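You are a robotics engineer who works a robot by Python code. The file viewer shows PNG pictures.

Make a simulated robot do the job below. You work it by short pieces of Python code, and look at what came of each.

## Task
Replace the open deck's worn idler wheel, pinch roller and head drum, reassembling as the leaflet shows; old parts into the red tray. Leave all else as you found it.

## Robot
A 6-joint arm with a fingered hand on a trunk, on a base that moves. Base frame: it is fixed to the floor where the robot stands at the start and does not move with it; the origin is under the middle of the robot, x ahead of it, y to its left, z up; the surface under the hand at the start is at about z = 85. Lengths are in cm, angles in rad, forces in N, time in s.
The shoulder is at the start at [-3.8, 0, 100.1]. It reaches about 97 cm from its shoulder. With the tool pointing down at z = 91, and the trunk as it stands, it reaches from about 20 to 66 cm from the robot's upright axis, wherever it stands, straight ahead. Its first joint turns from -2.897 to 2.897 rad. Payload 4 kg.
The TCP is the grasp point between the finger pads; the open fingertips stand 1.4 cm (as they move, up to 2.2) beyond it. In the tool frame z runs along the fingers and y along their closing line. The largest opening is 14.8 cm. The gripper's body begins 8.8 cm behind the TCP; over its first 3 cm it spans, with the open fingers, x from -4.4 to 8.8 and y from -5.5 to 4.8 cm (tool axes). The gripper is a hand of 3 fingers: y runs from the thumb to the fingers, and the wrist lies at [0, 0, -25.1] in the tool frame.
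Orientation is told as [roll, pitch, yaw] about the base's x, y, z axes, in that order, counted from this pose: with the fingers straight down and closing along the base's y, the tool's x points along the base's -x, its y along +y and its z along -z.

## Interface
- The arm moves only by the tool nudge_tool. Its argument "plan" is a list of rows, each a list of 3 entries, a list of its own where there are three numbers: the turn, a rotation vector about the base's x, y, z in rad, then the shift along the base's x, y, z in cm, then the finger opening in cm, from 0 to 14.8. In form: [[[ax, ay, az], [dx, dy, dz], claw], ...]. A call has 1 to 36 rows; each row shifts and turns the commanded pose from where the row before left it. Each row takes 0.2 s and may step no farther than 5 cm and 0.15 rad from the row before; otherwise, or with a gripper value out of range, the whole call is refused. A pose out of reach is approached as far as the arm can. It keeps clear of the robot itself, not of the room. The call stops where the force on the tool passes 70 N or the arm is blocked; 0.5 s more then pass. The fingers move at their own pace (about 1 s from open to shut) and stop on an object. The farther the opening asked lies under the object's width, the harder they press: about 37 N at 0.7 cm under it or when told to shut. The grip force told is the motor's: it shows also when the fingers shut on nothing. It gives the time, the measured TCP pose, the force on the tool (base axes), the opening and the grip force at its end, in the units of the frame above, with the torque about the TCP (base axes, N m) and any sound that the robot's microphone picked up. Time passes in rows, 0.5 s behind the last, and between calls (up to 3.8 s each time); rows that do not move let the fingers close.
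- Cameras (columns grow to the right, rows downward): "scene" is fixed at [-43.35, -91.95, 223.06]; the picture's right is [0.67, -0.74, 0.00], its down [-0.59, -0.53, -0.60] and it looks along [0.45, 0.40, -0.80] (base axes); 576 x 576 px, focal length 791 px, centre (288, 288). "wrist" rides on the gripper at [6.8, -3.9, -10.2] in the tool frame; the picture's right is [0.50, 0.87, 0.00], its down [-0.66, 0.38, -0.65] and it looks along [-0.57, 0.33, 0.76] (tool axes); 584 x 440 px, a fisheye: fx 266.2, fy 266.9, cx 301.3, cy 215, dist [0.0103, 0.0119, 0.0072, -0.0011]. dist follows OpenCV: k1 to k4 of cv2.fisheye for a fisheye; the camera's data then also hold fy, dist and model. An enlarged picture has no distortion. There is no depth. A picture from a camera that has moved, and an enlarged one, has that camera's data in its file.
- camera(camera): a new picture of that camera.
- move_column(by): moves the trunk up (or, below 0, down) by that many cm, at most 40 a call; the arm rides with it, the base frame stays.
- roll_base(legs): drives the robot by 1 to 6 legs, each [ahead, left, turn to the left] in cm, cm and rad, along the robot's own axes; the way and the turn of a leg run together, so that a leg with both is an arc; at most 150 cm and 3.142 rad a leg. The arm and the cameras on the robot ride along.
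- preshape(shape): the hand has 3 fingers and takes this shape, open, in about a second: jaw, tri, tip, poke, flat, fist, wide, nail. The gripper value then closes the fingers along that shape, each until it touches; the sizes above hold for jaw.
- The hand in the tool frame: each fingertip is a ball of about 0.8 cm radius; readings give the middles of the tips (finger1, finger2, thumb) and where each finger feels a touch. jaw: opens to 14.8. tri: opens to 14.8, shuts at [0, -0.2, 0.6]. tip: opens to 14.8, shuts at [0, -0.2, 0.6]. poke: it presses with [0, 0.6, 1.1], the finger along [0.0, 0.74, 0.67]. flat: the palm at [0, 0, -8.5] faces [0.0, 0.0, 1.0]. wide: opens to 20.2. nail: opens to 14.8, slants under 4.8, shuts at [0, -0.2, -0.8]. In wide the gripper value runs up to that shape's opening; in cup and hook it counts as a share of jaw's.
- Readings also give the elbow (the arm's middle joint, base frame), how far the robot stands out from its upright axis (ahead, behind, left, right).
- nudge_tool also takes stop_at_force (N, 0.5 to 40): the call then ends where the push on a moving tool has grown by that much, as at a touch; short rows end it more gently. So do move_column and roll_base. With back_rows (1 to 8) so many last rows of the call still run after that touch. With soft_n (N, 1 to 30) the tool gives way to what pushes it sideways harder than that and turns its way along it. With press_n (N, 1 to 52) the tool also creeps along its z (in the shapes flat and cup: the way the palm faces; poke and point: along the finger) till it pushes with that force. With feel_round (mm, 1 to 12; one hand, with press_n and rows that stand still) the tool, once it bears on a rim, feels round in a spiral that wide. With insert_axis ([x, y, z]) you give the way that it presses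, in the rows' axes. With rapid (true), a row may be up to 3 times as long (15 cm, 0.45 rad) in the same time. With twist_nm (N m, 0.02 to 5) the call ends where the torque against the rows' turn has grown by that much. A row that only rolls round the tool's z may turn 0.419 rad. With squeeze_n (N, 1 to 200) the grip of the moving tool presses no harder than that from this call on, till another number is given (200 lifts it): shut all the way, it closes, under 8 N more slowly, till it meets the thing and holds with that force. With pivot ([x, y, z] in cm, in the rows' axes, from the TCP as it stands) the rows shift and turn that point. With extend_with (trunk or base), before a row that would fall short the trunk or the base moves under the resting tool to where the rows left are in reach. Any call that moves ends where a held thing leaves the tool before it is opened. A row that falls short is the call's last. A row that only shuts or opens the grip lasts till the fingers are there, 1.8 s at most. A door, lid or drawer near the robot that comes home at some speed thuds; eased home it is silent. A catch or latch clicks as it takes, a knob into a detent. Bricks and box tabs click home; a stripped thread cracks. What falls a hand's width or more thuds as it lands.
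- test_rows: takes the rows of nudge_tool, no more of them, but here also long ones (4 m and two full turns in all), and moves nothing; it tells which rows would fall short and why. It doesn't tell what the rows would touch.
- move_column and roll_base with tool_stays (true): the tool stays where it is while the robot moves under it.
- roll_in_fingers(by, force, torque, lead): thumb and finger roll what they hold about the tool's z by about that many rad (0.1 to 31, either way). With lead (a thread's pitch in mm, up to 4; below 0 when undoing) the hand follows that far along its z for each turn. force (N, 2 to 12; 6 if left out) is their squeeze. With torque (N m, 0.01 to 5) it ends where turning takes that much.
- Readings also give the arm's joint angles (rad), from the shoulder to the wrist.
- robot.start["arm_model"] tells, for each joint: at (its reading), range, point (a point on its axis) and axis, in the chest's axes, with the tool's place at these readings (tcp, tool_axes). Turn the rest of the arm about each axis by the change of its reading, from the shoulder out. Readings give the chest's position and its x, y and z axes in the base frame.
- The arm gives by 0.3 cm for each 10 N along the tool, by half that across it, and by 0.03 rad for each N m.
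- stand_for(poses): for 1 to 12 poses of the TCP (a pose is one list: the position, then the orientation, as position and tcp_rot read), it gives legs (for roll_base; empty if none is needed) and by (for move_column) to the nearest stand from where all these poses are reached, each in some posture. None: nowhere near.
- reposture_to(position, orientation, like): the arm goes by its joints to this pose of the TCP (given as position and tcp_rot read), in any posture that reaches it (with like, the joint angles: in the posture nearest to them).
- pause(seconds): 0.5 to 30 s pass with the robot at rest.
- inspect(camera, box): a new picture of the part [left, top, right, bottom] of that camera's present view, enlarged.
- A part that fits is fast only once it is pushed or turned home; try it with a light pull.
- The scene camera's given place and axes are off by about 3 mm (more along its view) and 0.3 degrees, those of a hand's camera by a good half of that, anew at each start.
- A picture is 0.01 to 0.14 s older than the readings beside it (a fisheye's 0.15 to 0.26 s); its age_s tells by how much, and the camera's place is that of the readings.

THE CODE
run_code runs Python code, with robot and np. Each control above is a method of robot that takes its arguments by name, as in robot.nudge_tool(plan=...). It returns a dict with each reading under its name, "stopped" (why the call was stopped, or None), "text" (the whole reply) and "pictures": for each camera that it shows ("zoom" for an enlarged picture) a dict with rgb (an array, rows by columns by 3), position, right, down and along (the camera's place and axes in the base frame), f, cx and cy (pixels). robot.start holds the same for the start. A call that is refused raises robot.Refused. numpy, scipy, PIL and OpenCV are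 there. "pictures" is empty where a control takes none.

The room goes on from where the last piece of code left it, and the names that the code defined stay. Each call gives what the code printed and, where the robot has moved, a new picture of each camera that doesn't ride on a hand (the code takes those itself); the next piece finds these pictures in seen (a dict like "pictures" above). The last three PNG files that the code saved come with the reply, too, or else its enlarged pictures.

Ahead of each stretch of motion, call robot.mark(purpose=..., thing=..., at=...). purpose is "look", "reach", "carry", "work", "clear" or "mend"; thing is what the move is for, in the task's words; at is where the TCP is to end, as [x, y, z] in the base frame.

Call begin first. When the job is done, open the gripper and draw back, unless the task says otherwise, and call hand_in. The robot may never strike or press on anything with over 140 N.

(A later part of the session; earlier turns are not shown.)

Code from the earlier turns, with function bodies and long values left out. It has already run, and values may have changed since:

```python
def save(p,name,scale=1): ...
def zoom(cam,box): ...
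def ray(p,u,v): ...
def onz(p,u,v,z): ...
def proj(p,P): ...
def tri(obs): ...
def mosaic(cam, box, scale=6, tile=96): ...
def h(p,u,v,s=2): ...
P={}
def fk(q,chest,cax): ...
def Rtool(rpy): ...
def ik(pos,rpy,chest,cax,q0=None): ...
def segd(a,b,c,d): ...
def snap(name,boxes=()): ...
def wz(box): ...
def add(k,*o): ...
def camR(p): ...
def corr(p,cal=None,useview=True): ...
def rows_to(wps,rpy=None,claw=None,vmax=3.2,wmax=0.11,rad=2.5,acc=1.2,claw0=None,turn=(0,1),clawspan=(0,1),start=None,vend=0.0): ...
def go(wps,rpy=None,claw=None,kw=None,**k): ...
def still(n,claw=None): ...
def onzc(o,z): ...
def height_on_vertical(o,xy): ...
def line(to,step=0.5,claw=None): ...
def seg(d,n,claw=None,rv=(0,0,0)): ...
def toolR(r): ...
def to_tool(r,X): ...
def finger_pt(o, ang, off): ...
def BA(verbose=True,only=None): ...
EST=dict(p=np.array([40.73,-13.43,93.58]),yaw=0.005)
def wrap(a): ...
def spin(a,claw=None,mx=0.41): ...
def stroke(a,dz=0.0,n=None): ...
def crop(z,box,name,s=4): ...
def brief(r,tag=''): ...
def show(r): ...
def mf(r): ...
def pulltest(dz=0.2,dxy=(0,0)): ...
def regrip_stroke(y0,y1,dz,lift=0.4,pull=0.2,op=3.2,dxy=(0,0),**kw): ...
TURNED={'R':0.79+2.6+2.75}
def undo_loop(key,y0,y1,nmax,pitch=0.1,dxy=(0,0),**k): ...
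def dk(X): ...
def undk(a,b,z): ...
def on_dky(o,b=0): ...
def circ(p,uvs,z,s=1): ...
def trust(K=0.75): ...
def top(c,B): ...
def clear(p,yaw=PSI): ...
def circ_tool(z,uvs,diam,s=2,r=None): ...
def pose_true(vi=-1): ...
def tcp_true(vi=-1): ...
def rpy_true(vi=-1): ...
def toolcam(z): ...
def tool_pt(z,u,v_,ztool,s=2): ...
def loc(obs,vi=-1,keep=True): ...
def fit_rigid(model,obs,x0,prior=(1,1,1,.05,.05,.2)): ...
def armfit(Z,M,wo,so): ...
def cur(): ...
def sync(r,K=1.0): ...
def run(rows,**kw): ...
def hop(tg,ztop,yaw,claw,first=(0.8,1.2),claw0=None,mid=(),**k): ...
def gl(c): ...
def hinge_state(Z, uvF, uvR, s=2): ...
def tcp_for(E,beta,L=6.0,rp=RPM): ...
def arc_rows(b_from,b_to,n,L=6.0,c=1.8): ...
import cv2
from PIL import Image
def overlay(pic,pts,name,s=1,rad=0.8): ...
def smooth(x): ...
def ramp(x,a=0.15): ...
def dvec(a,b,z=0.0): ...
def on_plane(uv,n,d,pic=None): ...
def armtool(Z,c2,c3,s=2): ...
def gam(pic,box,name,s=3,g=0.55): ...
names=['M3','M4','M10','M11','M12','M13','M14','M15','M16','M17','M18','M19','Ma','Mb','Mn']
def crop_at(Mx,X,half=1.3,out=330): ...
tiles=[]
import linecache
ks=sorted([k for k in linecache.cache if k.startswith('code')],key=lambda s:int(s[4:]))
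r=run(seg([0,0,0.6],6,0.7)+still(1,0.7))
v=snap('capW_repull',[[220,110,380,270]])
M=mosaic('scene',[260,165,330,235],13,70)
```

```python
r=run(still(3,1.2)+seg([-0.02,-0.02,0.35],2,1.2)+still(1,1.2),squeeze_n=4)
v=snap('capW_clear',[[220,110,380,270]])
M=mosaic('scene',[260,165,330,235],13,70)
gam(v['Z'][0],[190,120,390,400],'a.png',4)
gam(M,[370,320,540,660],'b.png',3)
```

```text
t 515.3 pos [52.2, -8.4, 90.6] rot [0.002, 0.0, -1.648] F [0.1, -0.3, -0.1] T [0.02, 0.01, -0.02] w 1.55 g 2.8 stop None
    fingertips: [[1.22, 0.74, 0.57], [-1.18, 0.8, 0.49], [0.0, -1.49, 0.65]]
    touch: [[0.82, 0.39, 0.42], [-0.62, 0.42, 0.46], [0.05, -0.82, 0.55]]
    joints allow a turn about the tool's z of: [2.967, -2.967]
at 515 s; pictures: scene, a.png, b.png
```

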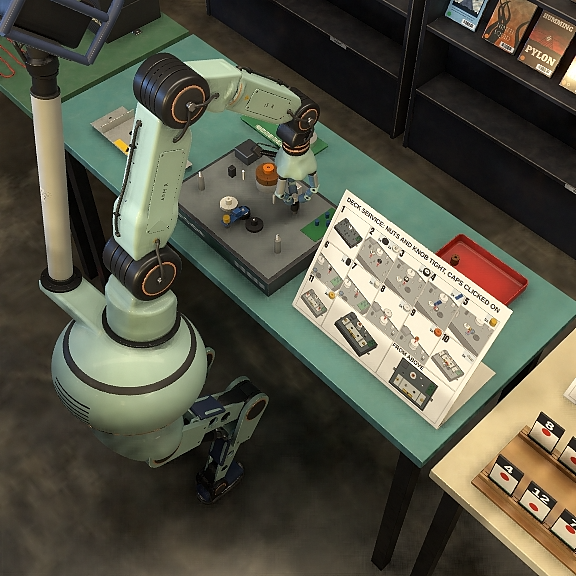

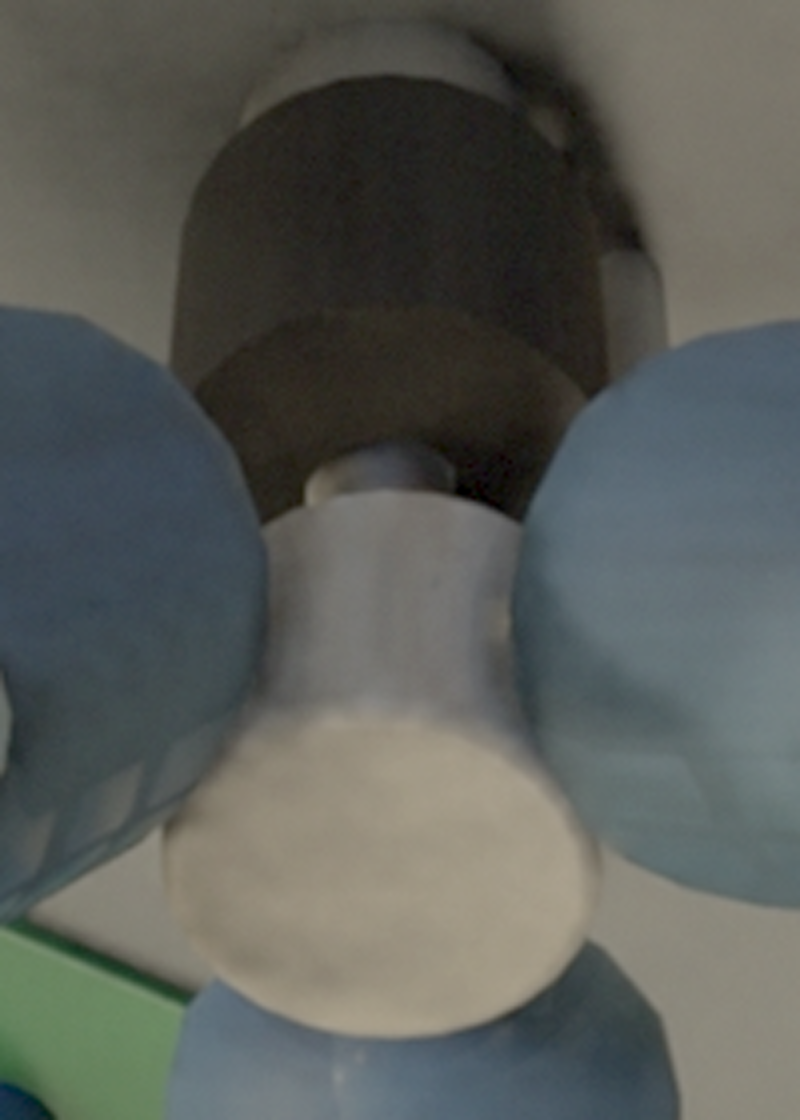

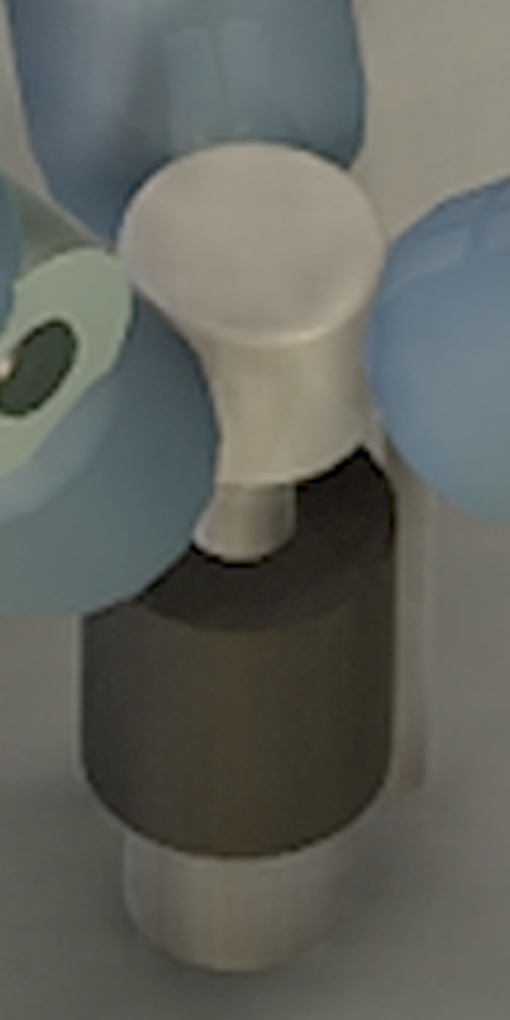

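```python
robot.mark(purpose="mend",thing="white cap back onto its pin",at=[52.1,-8.35,89.7])
r=run(seg([-0.035,0.005,-0.1],1,1.2)+seg([0,0,-0.76],4,1.2),stop_at_force=2.5)
def capy():
    Mx=mosaic('scene',[260,165,330,235],13,70)
    g=Mx['rgb'].astype(float).sum(2)[:,446:458].mean(1);d=np.diff(g[480:535]);j=np.argmin(d);w=np.clip(-d[j-3:j+4],0,None)
    y=480.5+(w*np.arange(j-3,j+4)).sum()/w.sum();print('cap above seat',(523.8-y)/34.6);return Mx
M=capy()
if not r['stopped']:
    r=run(still(3,2.5));M=capy()
    if not r.get('touch'):
        r=run(seg([0,0,0.8],1,2.5)+seg([0,0,1.05],1,2.5)+still(2,0),squeeze_n=15);M=capy()
save(M,'b.png')
```

```text
t 516.7 pos [51.95, -8.35, 89.88] rot [0.002, 0.0, -1.648] F [0.2, -0.2, 0.0] T [0.01, 0.03, 0.0] w 1.62 g 3.7 stop None
    fingertips: [[1.21, 0.64, 0.45], [-1.22, 0.77, 0.5], [0.0, -1.49, 0.65]]
    touch: [[0.61, 0.39, 0.28], [-0.57, 0.45, 0.5], [0.12, -0.83, 0.55]]
    joints allow a turn about the tool's z of: [2.967, -2.967]
cap above seat 0.19799431263462702
t 518.1 pos [51.96, -8.35, 89.9] rot [0.002, 0.0, -1.648] F [0.0, -0.9, -0.1] T [-0.02, 0.03, -0.01] w 2.45 g 0.1 stop None
    mean force: [0.07, -0.05, 0.05]
    fingertips: [[1.77, 0.97, 0.59], [-1.69, 0.99, 0.57], [-0.01, -1.99, 0.6]]
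    joints allow a turn about the tool's z of: [2.967, -2.967]
cap above seat 0.13358086833077626
t 520.5 pos [52.08, -8.26, 91.55] rot [0.002, 0.0, -1.648] F [-0.6, -0.4, -0.1] T [-0.03, -0.03, -0.01] w 0.01 g 15.1 stop None
    mean force: [-0.17, -0.02, 0.26]
    fingertips: [[0.46, 0.35, 0.71], [-0.59, 0.4, 0.64], [0.06, -0.4, 0.55]]
    joints allow a turn about the tool's z of: [2.967, -2.967]
cap above seat 0.1333460024735777
at 521 s; pictures: scene, b.png
```

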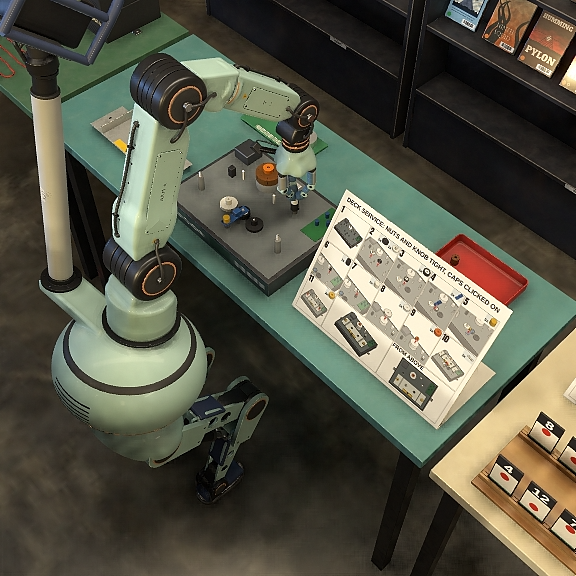

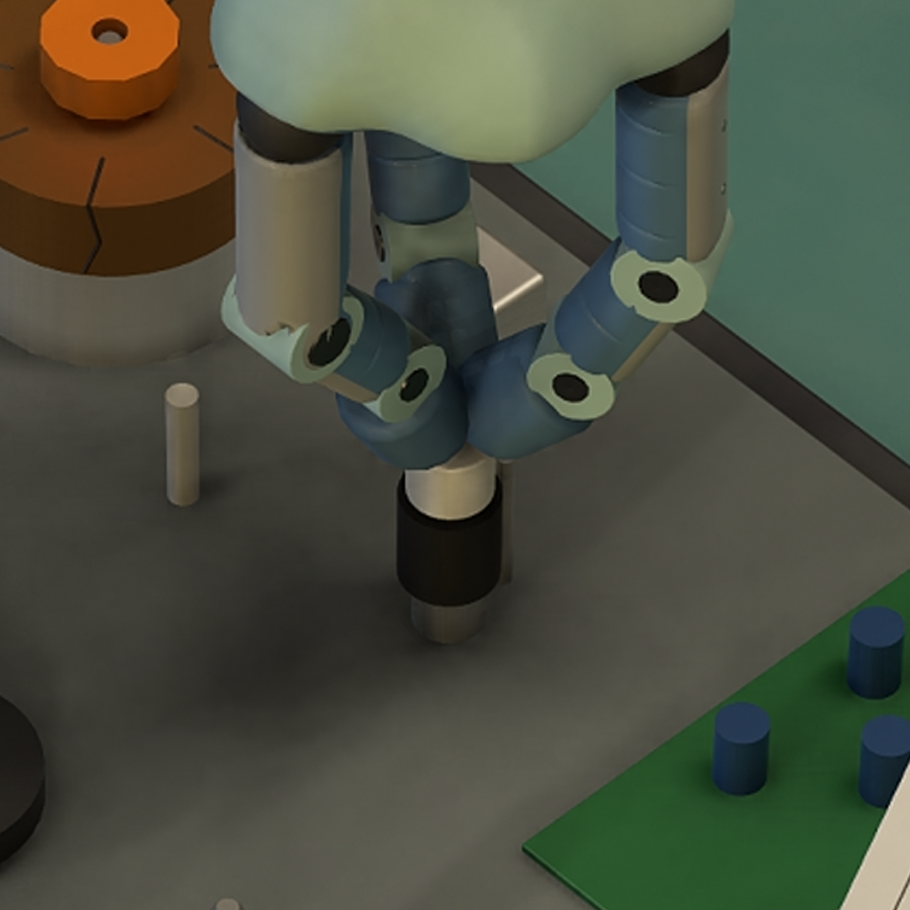

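```python
robot.mark(purpose="work",thing="white cap pressed home",at=[52.08,-8.33,91.0])
r=run(seg([0,0,-0.15],1,0)+seg([0,0,-1.3],16,0),stop_at_force=15)
M=capy();save(M,'b.png')
```

```text
t 524.0 pos [52.08, -8.31, 91.1] rot [0.002, 0.0, -1.648] F [0.2, 0.6, 1.0] T [0.02, 0.0, -0.01] w 0.01 g 15.0 stop stopped in row 15: the force on the tool changed by as much as was asked; the commanded pose now lies on the row's line, as far along as the tool got
    fingertips: [[0.51, 0.43, 0.67], [-0.59, 0.4, 0.64], [0.06, -0.4, 0.55]]
    joints allow a turn about the tool's z of: [2.967, -2.967]
    heard: snap
    stopped in row 15: the force on the tool changed by as much as was asked; the commanded pose now lies on the row's line, as far along as the tool got
cap above seat -0.000919629047524265
at 524 s; pictures: scene, b.png
```

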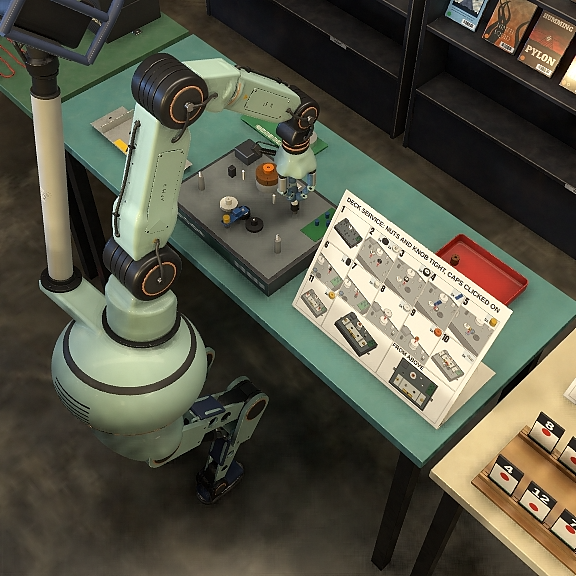

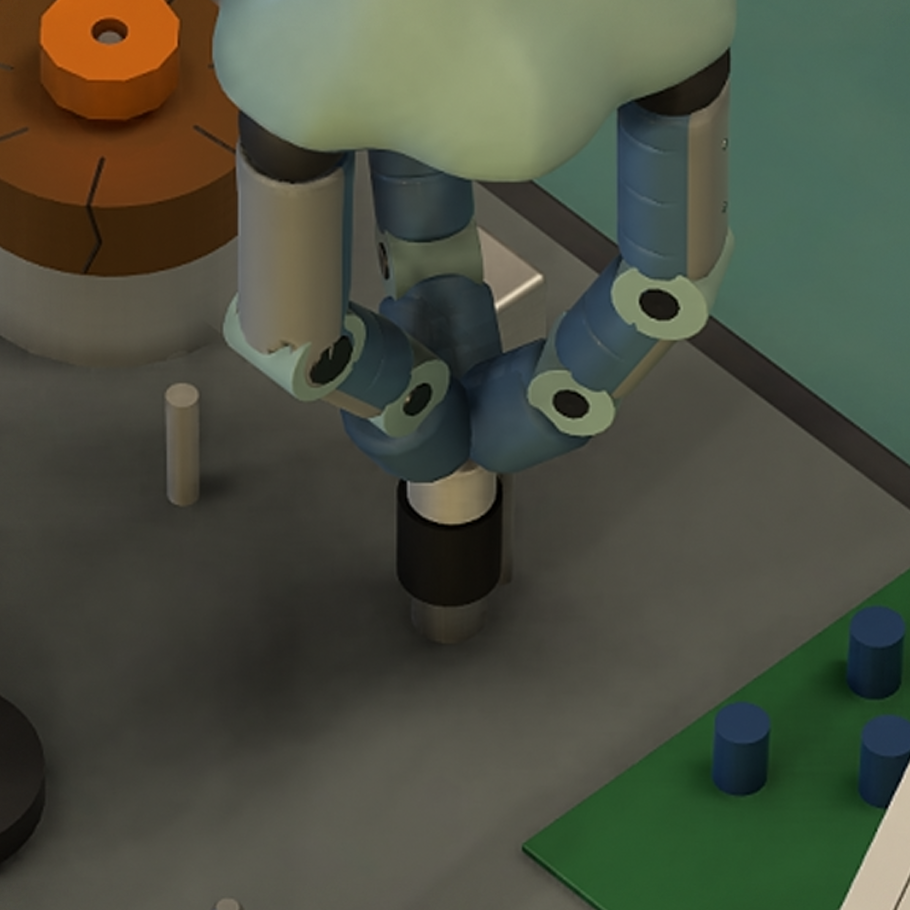

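```python
robot.mark(purpose="work",thing="white cap, light pull check",at=[52.08,-8.35,89.8])
p,ro=cur()
r=run(seg([0,0,0.3],1,0.8)+seg([0,0,0.05],1,2.0)+still(1,2.6)+seg([0,-0.03,89.55-p[2]-0.35],3,2.6)+still(1,1.9)+still(2,1.35)+seg([0,0,0.24],2,1.35)+still(3,1.35),squeeze_n=1.8)
M=capy()
robot.mark(purpose="clear",thing="white cap",at=[52.08,-8.35,92])
r=run(still(1,2.1)+still(2,2.7))
kb=P['knob']
if not r.get('touch'):
    p,ro=cur()
    robot.mark(purpose="reach",thing="orange knob of the head drum",at=[float(kb[0]),float(kb[1]),93.0])
    rows=seg([0,0,0.8],1,2.7)+seg([0,0,1.4],1,2.7)
    rows2=rows_to([[p[0],p[1],94.2],[kb[0],kb[1],94.2],[kb[0],kb[1],93.0]],None,3.6,start=(p+[0,0,2.2],ro),claw0=2.7,rad=[1.5,1.2],vmax=1.4,acc=1.0)
    print(len(rows2))
    # the turn as a pure roll, spread over the rows
    n=len(rows2);w=np.sin(np.linspace(0.35,np.pi-0.35,n));w=w/w.sum()*(-4.2-ro[2]);print(w)
    print(robot.test_rows(plan=[[[0,0,-4.2-ro[2]],(np.array([kb[0],kb[1],91.0])-p).tolist(),3.6],[[0,0,2.8],[0,0,0],3.6],[[0,0,2.8],[0,0,0],3.6]])['text'])
```

```text
t 529.4 pos [52.04, -8.39, 89.74] rot [0.002, 0.0, -1.648] F [-0.3, -1.2, -1.6] T [-0.02, 0.01, 0.01] w 1.51 g 1.9 stop None
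    mean force: [-0.8, -0.79, -1.91]
    fingertips: [[1.35, 0.67, 0.47], [-1.16, 0.78, 0.61], [-0.08, -1.45, 0.61]]
    touch: [[0.71, 0.28, 0.46], [-0.59, 0.38, 0.56], [0.12, -0.75, 0.49]]
    joints allow a turn about the tool's z of: [2.967, -2.967]
cap above seat 0.0007518356506784979
t 530.8 pos [52.0, -8.37, 89.65] rot [0.002, 0.0, -1.648] F [-0.2, 0.7, 0.8] T [0.01, -0.02, -0.01] w 2.7 g 0.1 stop None
    mean force: [-0.06, -0.11, -0.62]
    fingertips: [[1.8, 1.06, 0.57], [-1.72, 1.07, 0.59], [0.0, -2.23, 0.59]]
    joints allow a turn about the tool's z of: [2.967, -2.967]
12
[-0.1  -0.16 -0.21 -0.25 -0.27 -0.29 -0.29 -0.27 -0.25 -0.21 -0.16 -0.1 ]
every row is in reach
fingertips at the last pose, as now bent (base frame): [[53.4, 0.9, 90.4], [54.0, 4.4, 90.4], [57.0, 2.1, 90.4]]
at 531 s; pictures: scene, 1087_zoom.png, 1088_zoom.png, 1089_zoom.png
```

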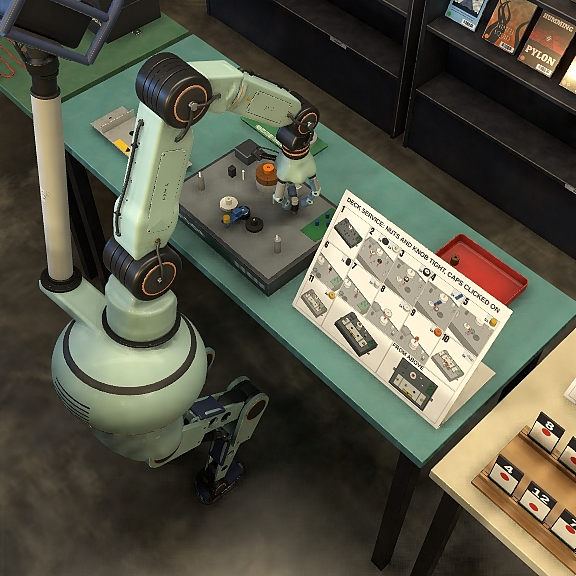

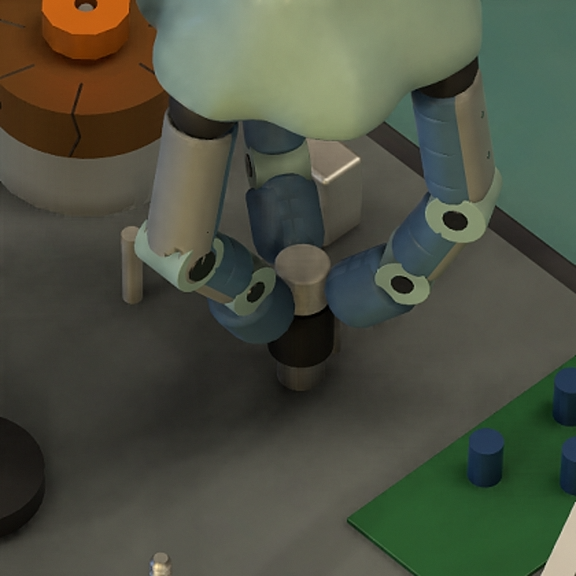

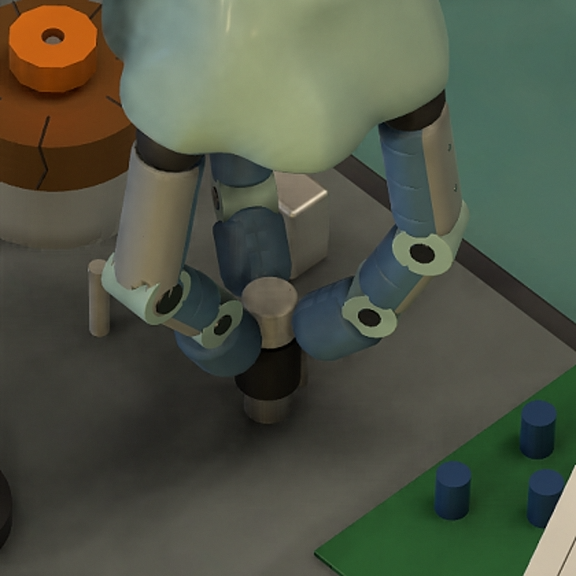

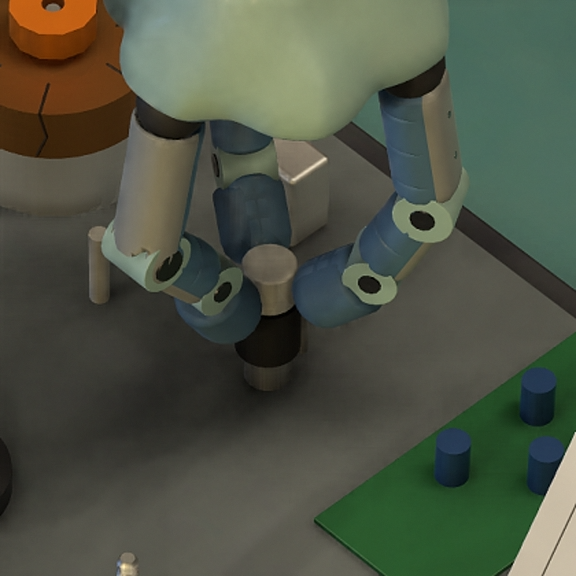

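```python
rowsA=rows+[[[0,0,float(w[i])],rows2[i][1],rows2[i][2]] for i in range(n)]
try:
    r=run(rowsA)
except robot.Refused as e:
    print('refused',e)
    rowsB=rows+rows_to([[p[0],p[1],94.2],[kb[0],kb[1],94.2],[kb[0],kb[1],93.0]],[0,0,-4.2],3.6,start=(p+[0,0,2.2],ro),claw0=2.7,rad=[1.5,1.2],vmax=1.4,acc=1.0,wmax=0.148)
    r=run(rowsB)
print(EST)
v=snap('knob_hover',[[220,110,380,270]]);save(v['Z'][0],'a.png',2);save(v['W'],'c.png',2)
M=mosaic('scene',[230,135,305,210],12,75);save(M,'b.png')
```

```text
refused row 4 steps farther than a row can; nothing moved
t 535.9 pos [54.75, 2.52, 92.91] rot [0.001, -0.003, 2.085] F [0.3, 1.5, 0.3] T [0.01, 0.02, -0.01] w 3.41 g 0.1 stop None
    fingertips: [[2.3, 1.3, 0.57], [-2.19, 1.3, 0.68], [-0.07, -2.53, 0.61]]
    joints allow a turn about the tool's z of: [0.175, -5.76]
{'p': array([54.75,  2.48, 92.96]), 'yaw': np.float64(-4.199273468870136), 'tilt': array([ 0., -0.])}
at 536 s; pictures: scene, a.png, c.png, b.png
```

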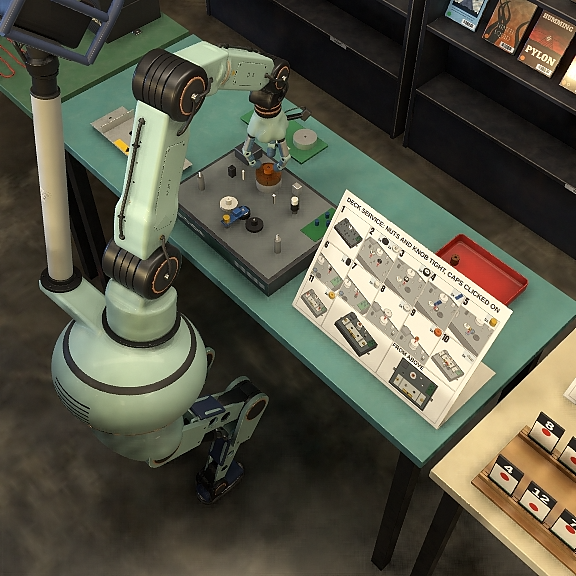

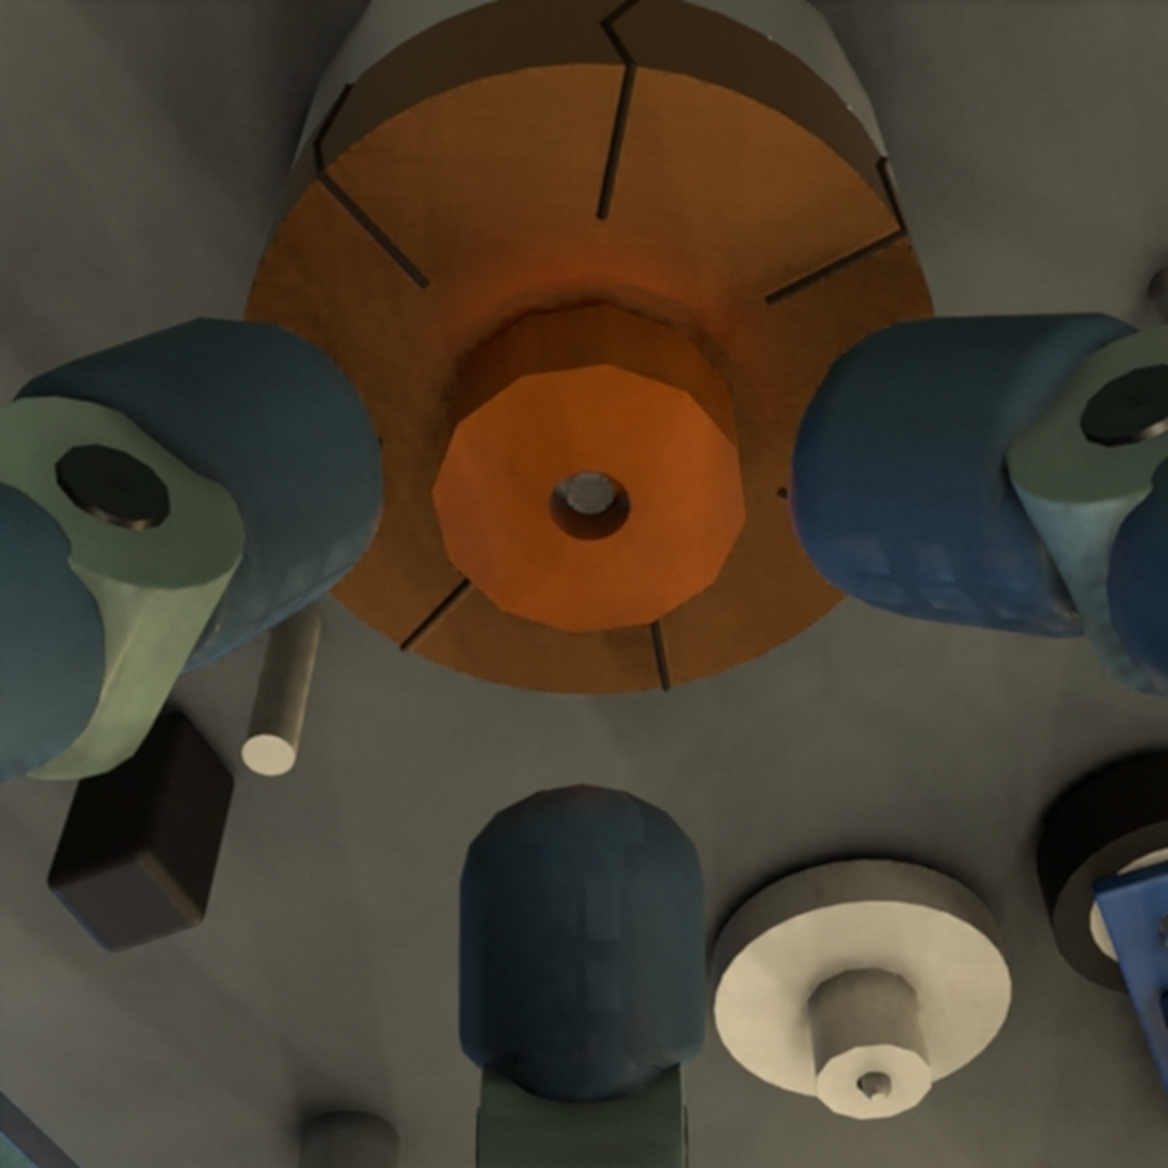

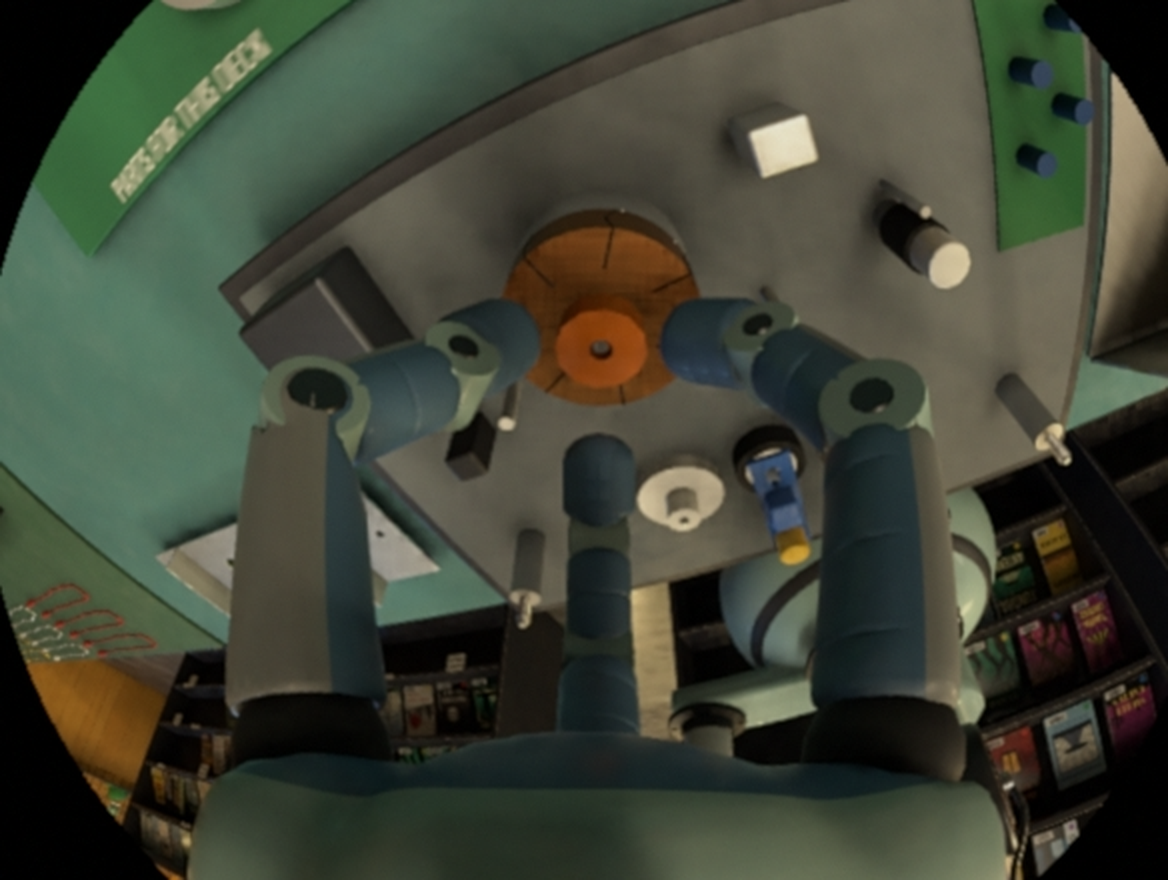

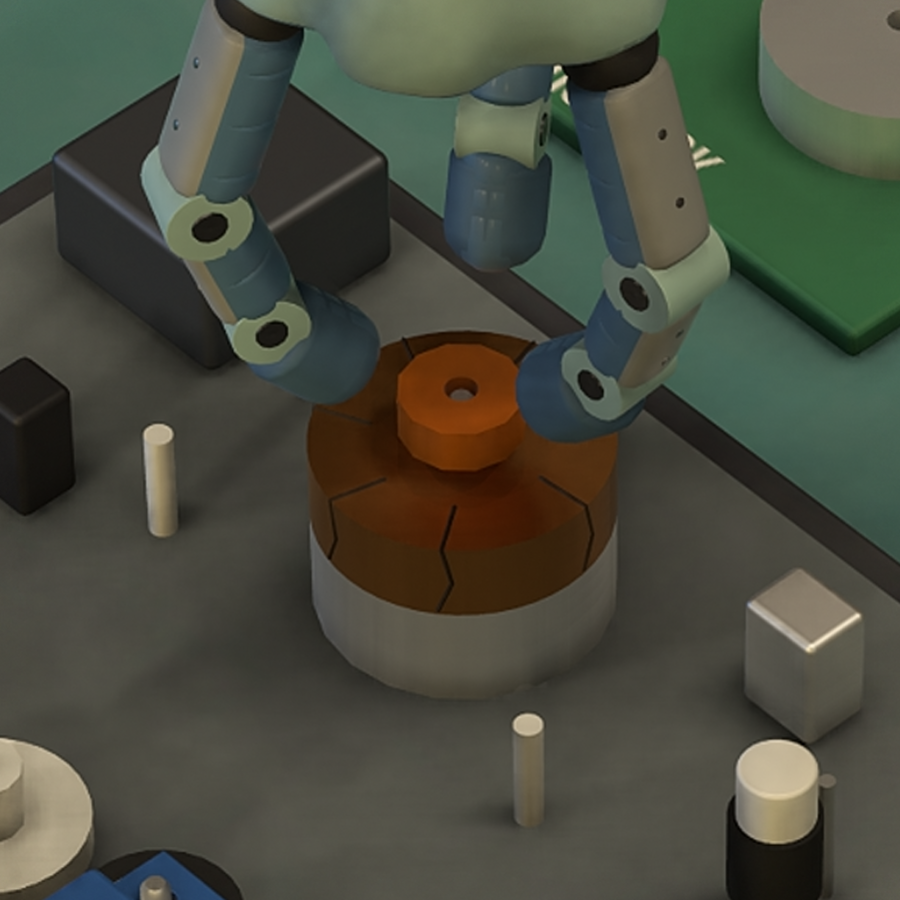

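```python
MREF_K=M;ZREF_K=v['Z'][0];Z=ZREF_K
print(tool_pt(Z,590,505,2.2),circ_tool(Z,[(433,494),(745,513),(608,365),(571,632),(526,374),(652,624),(458,423),(716,580),(731,440),(449,561)],2.6))
print('drum top',circ_tool(Z,[(245,315),(934,315),(590,64),(590,693),(402,651),(667,689),(320,172),(903,232)],6.2))
print(onzc(h(Z,590,505),90.75),onzc((M,461,388),90.75),pose_true()[0])
print('drum top edge z',height_on_vertical((M,461,549),P['knob'][:2]-3.1*np.array([0.72,0.69])),height_on_vertical((M,461,615),P['knob'][:2]-3.1*np.array([0.72,0.69])))
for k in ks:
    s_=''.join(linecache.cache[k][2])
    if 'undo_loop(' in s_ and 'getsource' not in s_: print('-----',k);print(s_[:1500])
```

```text
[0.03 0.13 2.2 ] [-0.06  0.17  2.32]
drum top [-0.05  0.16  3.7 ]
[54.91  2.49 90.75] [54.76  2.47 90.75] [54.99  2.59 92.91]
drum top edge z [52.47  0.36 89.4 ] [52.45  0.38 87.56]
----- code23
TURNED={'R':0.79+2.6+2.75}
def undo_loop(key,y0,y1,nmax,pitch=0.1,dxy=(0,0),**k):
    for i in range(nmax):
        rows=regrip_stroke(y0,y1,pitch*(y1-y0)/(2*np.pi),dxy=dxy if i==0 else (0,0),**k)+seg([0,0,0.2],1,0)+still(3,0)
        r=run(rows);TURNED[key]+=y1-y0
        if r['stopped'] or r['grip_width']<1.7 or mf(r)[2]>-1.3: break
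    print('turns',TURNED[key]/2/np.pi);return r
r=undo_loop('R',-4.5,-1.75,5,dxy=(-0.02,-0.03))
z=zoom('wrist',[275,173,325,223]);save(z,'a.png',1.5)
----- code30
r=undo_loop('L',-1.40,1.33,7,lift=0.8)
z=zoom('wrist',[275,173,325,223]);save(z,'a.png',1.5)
at 536 s; pictures: none, as the robot has not moved
```

```python
t,R=pose_true();d=R@np.array([-0.02,0.14,0]);print(d)
robot.mark(purpose="work",thing="orange knob: unscrew it",at=[float(kb[0]),float(kb[1]),91.0])
r=run(seg([d[0],d[1],-0.7],1,3.5)+seg([0,0,-0.8],1,3.5)+seg([0,0,-0.75],4,3.5),stop_at_force=3)
r=run(still(1,0)+stroke(1.2),squeeze_n=12)
M=mosaic('scene',[230,135,305,210],12,75);save(M,'b.png')
v=snap('knob_first',[[220,110,380,270]]);save(v['Z'][0],'a.png',2)
```

```text
[-0.13 -0.05  0.  ]
t 538.1 pos [54.57, 2.42, 90.77] rot [0.002, -0.003, 2.078] F [0.5, -0.3, -0.2] T [0.02, 0.01, -0.03] w 3.51 g 0.1 stop stopped in row 6: the force on the tool changed by as much as was asked; the commanded pose now lies on the row's line, as far along as the tool got
    fingertips: [[2.3, 1.3, 0.57], [-2.19, 1.3, 0.68], [-0.02, -2.63, 0.61]]
    joints allow a turn about the tool's z of: [0.175, -5.76]
    stopped in row 6: the force on the tool changed by as much as was asked; the commanded pose now lies on the row's line, as far along as the tool got
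t 539.8 pos [54.62, 2.33, 90.76] rot [-0.006, -0.003, -3.002] F [-0.2, -1.1, -0.5] T [0.0, -0.05, -0.03] w 2.08 g 8.4 stop None
    fingertips: [[1.45, 0.96, 0.53], [-1.48, 0.95, 0.65], [0.05, -1.93, 0.63]]
    touch: [[1.05, 0.57, 0.6], [-1.0, 0.43, 0.46], [-0.1, -1.24, 0.62]]
    joints allow a turn about the tool's z of: [1.396, -4.538]
at 540 s; pictures: scene, b.png, a.png
```

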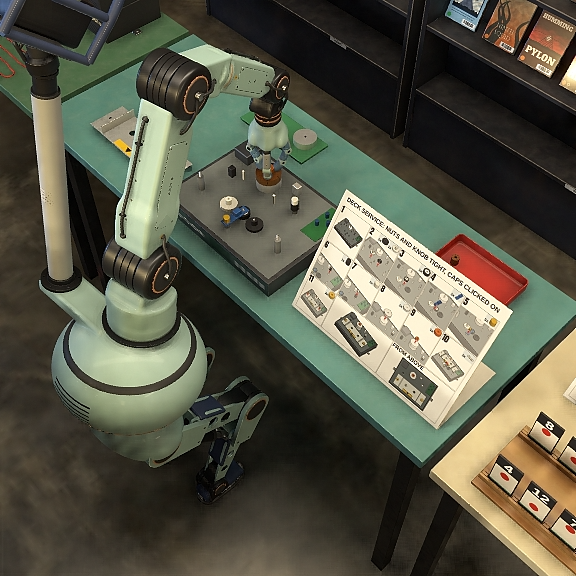

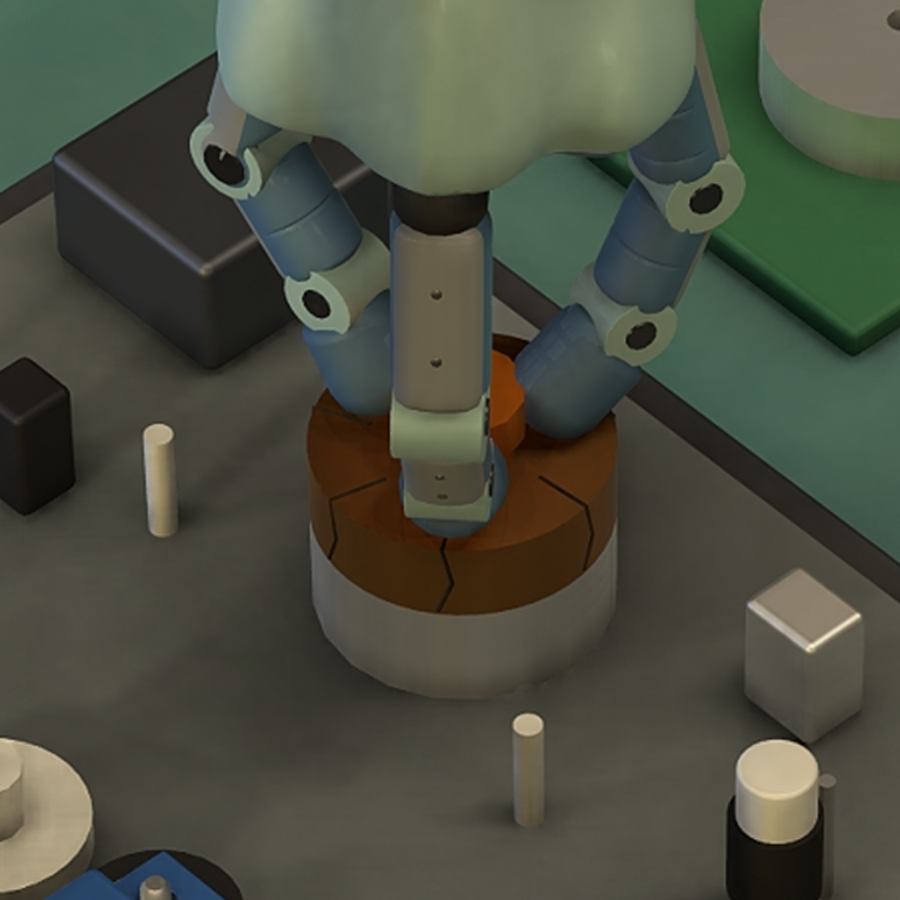

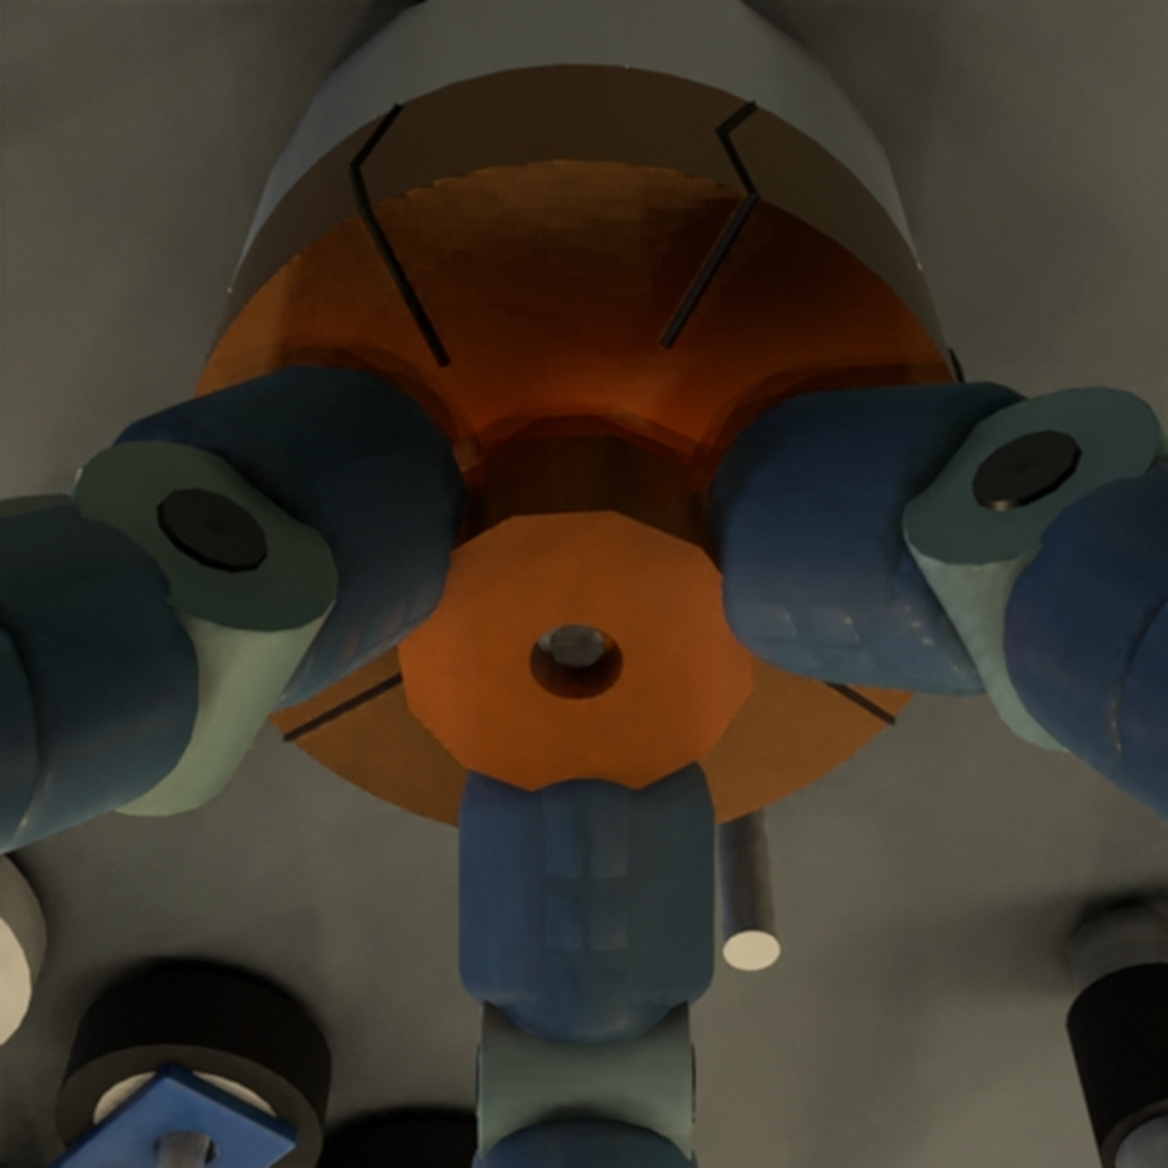

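```python
TURNED['K']=0.8
r=run(seg([0,0,0.06],1,0)+stroke(1.4-EST['yaw']));TURNED['K']+=4.4
v=snap('knob_s1',[[220,110,380,270]]);za=v['Z'][0]
if not r['stopped']:
    rows=still(1,3.3)+seg([0,0,0.15],1,3.3)+spin(-4.2-EST['yaw'],3.3)+seg([0,0,-0.08],1,2.6)+still(2,0)+stroke(5.6)
    print(len(rows))
    r=run(rows[:21]) if len(rows)>36 else run(rows)
    if len(rows)>36 and not r['stopped']: r=run(rows[21:])
    TURNED['K']+=5.6
v=snap('knob_s2',[[220,110,380,270]]);zb=v['Z'][0]
Image.fromarray(cv2.resize(np.hstack([za['rgb'][200:440,170:410],zb['rgb'][200:440,170:410]]),None,fx=2.5,fy=2.5,interpolation=cv2.INTER_CUBIC)).save('a.png')
M=mosaic('scene',[230,135,305,210],12,75);save(M,'b.png')
```

```text
t 543.0 pos [54.52, 2.48, 90.77] rot [-0.003, -0.002, 1.404] F [-2.1, 1.1, 0.5] T [0.03, -0.01, 0.01] w 2.07 g 12.4 stop None
    fingertips: [[1.41, 0.89, 0.47], [-1.57, 0.82, 0.52], [0.08, -1.83, 0.57]]
    touch: [[1.07, 0.61, 0.57], [-1.1, 0.54, 0.6], [-0.01, -1.34, 0.61]]
    joints allow a turn about the tool's z of: [5.76, -0.175]
36
t 552.3 pos [54.63, 2.37, 90.82] rot [-0.001, -0.003, 1.399] F [-1.7, 2.4, -0.3] T [0.06, 0.01, -0.03] w 2.63 g 12.6 stop None
    fingertips: [[1.47, 0.85, 0.44], [-1.49, 0.92, 0.46], [0.08, -1.85, 0.43]]
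    touch: [[1.08, 0.49, 0.47], [-1.07, 0.5, 0.45], [-0.01, -1.25, 0.46]]
    joints allow a turn about the tool's z of: [5.76, -0.175]
at 552 s; pictures: scene, a.png, b.png
```

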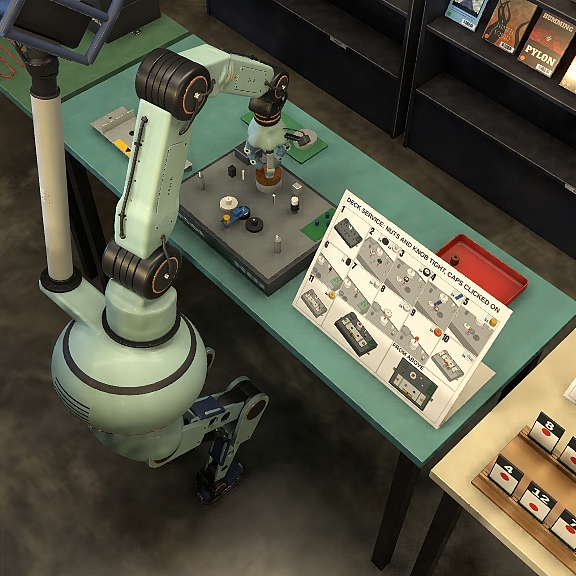

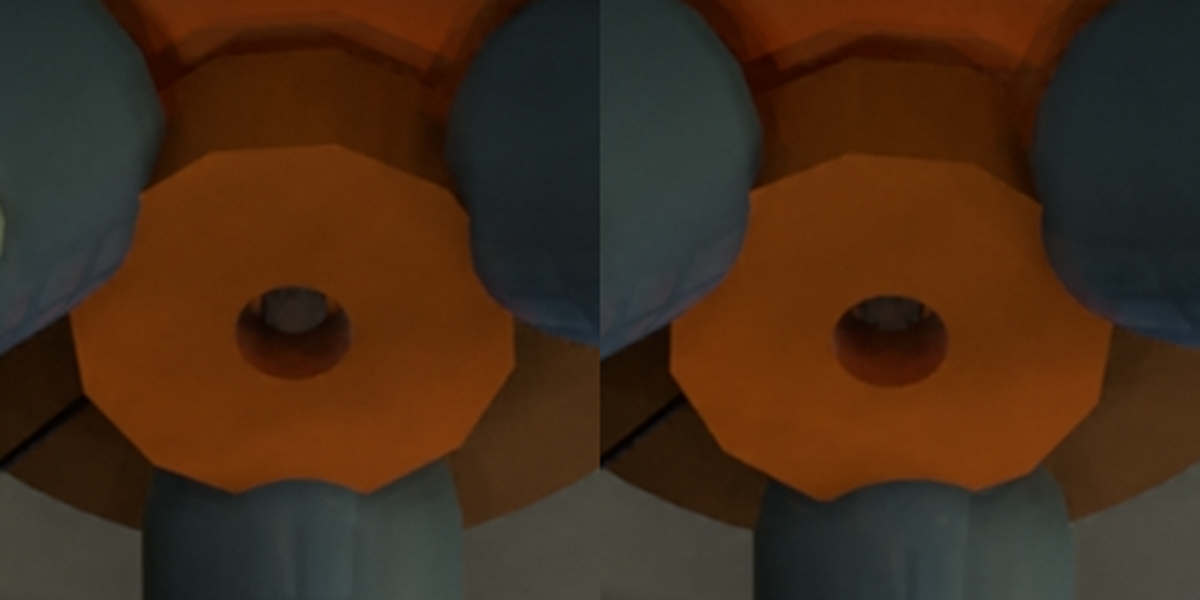

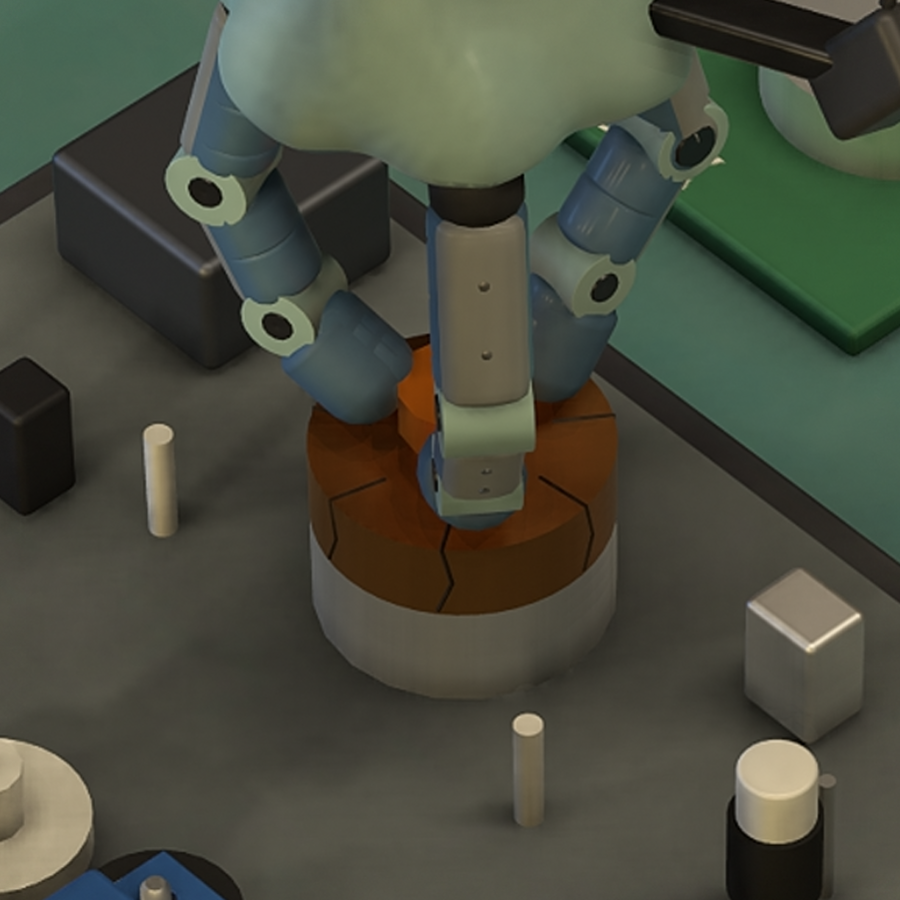

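```python
def kstroke(y0,y1,dz,dxy=(0,0),pull=0.0,prevpull=0.0,op=3.3,**kw):
    a=still(1,op)+seg([0,0,0.15],1,op)+spin(y0-EST['yaw'],op)+seg([dxy[0],dxy[1],-0.15+dz-prevpull],1,2.6)+still(2,0)
    b=stroke(y1-y0)+((seg([0,0,pull],1,0)+still(3,0)) if pull else [])
    if len(a)+len(b)<=36: return run(a+b,**kw)
    r=run(a)
    return r if r['stopped'] else run(b,**kw)
zs=[];pp=0
for i in range(2):
    r=kstroke(-4.2,1.4,0.09,dxy=(-0.02,0.03) if i==0 else (0,0),pull=0.2,prevpull=pp);pp=0.2;TURNED['K']+=5.6
    zs.append(snap('knob_s',[[220,110,380,270]])['Z'][0])
    if r['stopped'] or r['grip_width']<1.7 or mf(r)[2]>-1.3: break
print(TURNED['K']/2/np.pi)
Image.fromarray(cv2.resize(np.hstack([z['rgb'][200:440,170:410] for z in zs]),None,fx=2.5,fy=2.5,interpolation=cv2.INTER_CUBIC)).save('a.png')
M=mosaic('scene',[230,135,305,210],12,75);save(M,'b.png')
```

```text
t 558.3 pos [54.68, 2.41, 90.8] rot [-0.006, 0.0, 2.082] F [1.0, -0.3, 0.0] T [-0.04, -0.01, -0.01] w 2.13 g 12.0 stop None
    mean force: [0.4, 0.35, 0.03]
    fingertips: [[1.48, 0.83, 0.73], [-1.57, 0.88, 0.49], [0.07, -1.66, 0.55]]
    touch: [[1.1, 0.62, 0.52], [-1.08, 0.54, 0.48], [0.08, -1.21, 0.53]]
    joints allow a turn about the tool's z of: [0.175, -5.76]
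t 562.4 pos [54.69, 2.54, 91.06] rot [0.0, -0.002, 1.397] F [0.3, 0.1, -6.2] T [0.0, -0.01, 0.01] w 2.09 g 12.4 stop None
    mean force: [-0.03, 0.39, -5.46]
    fingertips: [[1.48, 0.83, 0.73], [-1.6, 0.84, 0.61], [-0.05, -1.74, 0.57]]
    touch: [[1.18, 0.58, 0.57], [-1.11, 0.56, 0.66], [0.11, -1.26, 0.6]]
    joints allow a turn about the tool's z of: [5.76, -0.175]
t 568.5 pos [54.55, 2.51, 91.02] rot [-0.006, -0.008, 2.083] F [-1.1, 0.6, -0.2] T [0.03, 0.01, 0.01] w 2.57 g 9.3 stop None
    mean force: [0.03, 0.32, -0.13]
    fingertips: [[1.47, 0.92, 0.46], [-1.62, 0.9, 0.43], [-0.07, -1.81, 0.51]]
    touch: [[1.03, 0.55, 0.47], [-1.13, 0.63, 0.38], [0.06, -1.34, 0.56]]
    joints allow a turn about the tool's z of: [0.175, -5.76]
t 572.5 pos [54.73, 2.45, 91.22] rot [-0.001, -0.002, 1.401] F [0.6, 0.2, 0.4] T [0.0, -0.02, 0.0] w 2.51 g 12.0 stop None
    mean force: [-0.01, -0.14, 0.29]
    fingertips: [[1.47, 0.92, 0.46], [-1.53, 0.89, 0.47], [-0.02, -1.85, 0.47]]
    touch: [[1.02, 0.62, 0.5], [-1.0, 0.71, 0.4], [0.13, -1.37, 0.44]]
    joints allow a turn about the tool's z of: [5.76, -0.175]
3.5014087480216975
at 573 s; pictures: scene, a.png, b.png
```

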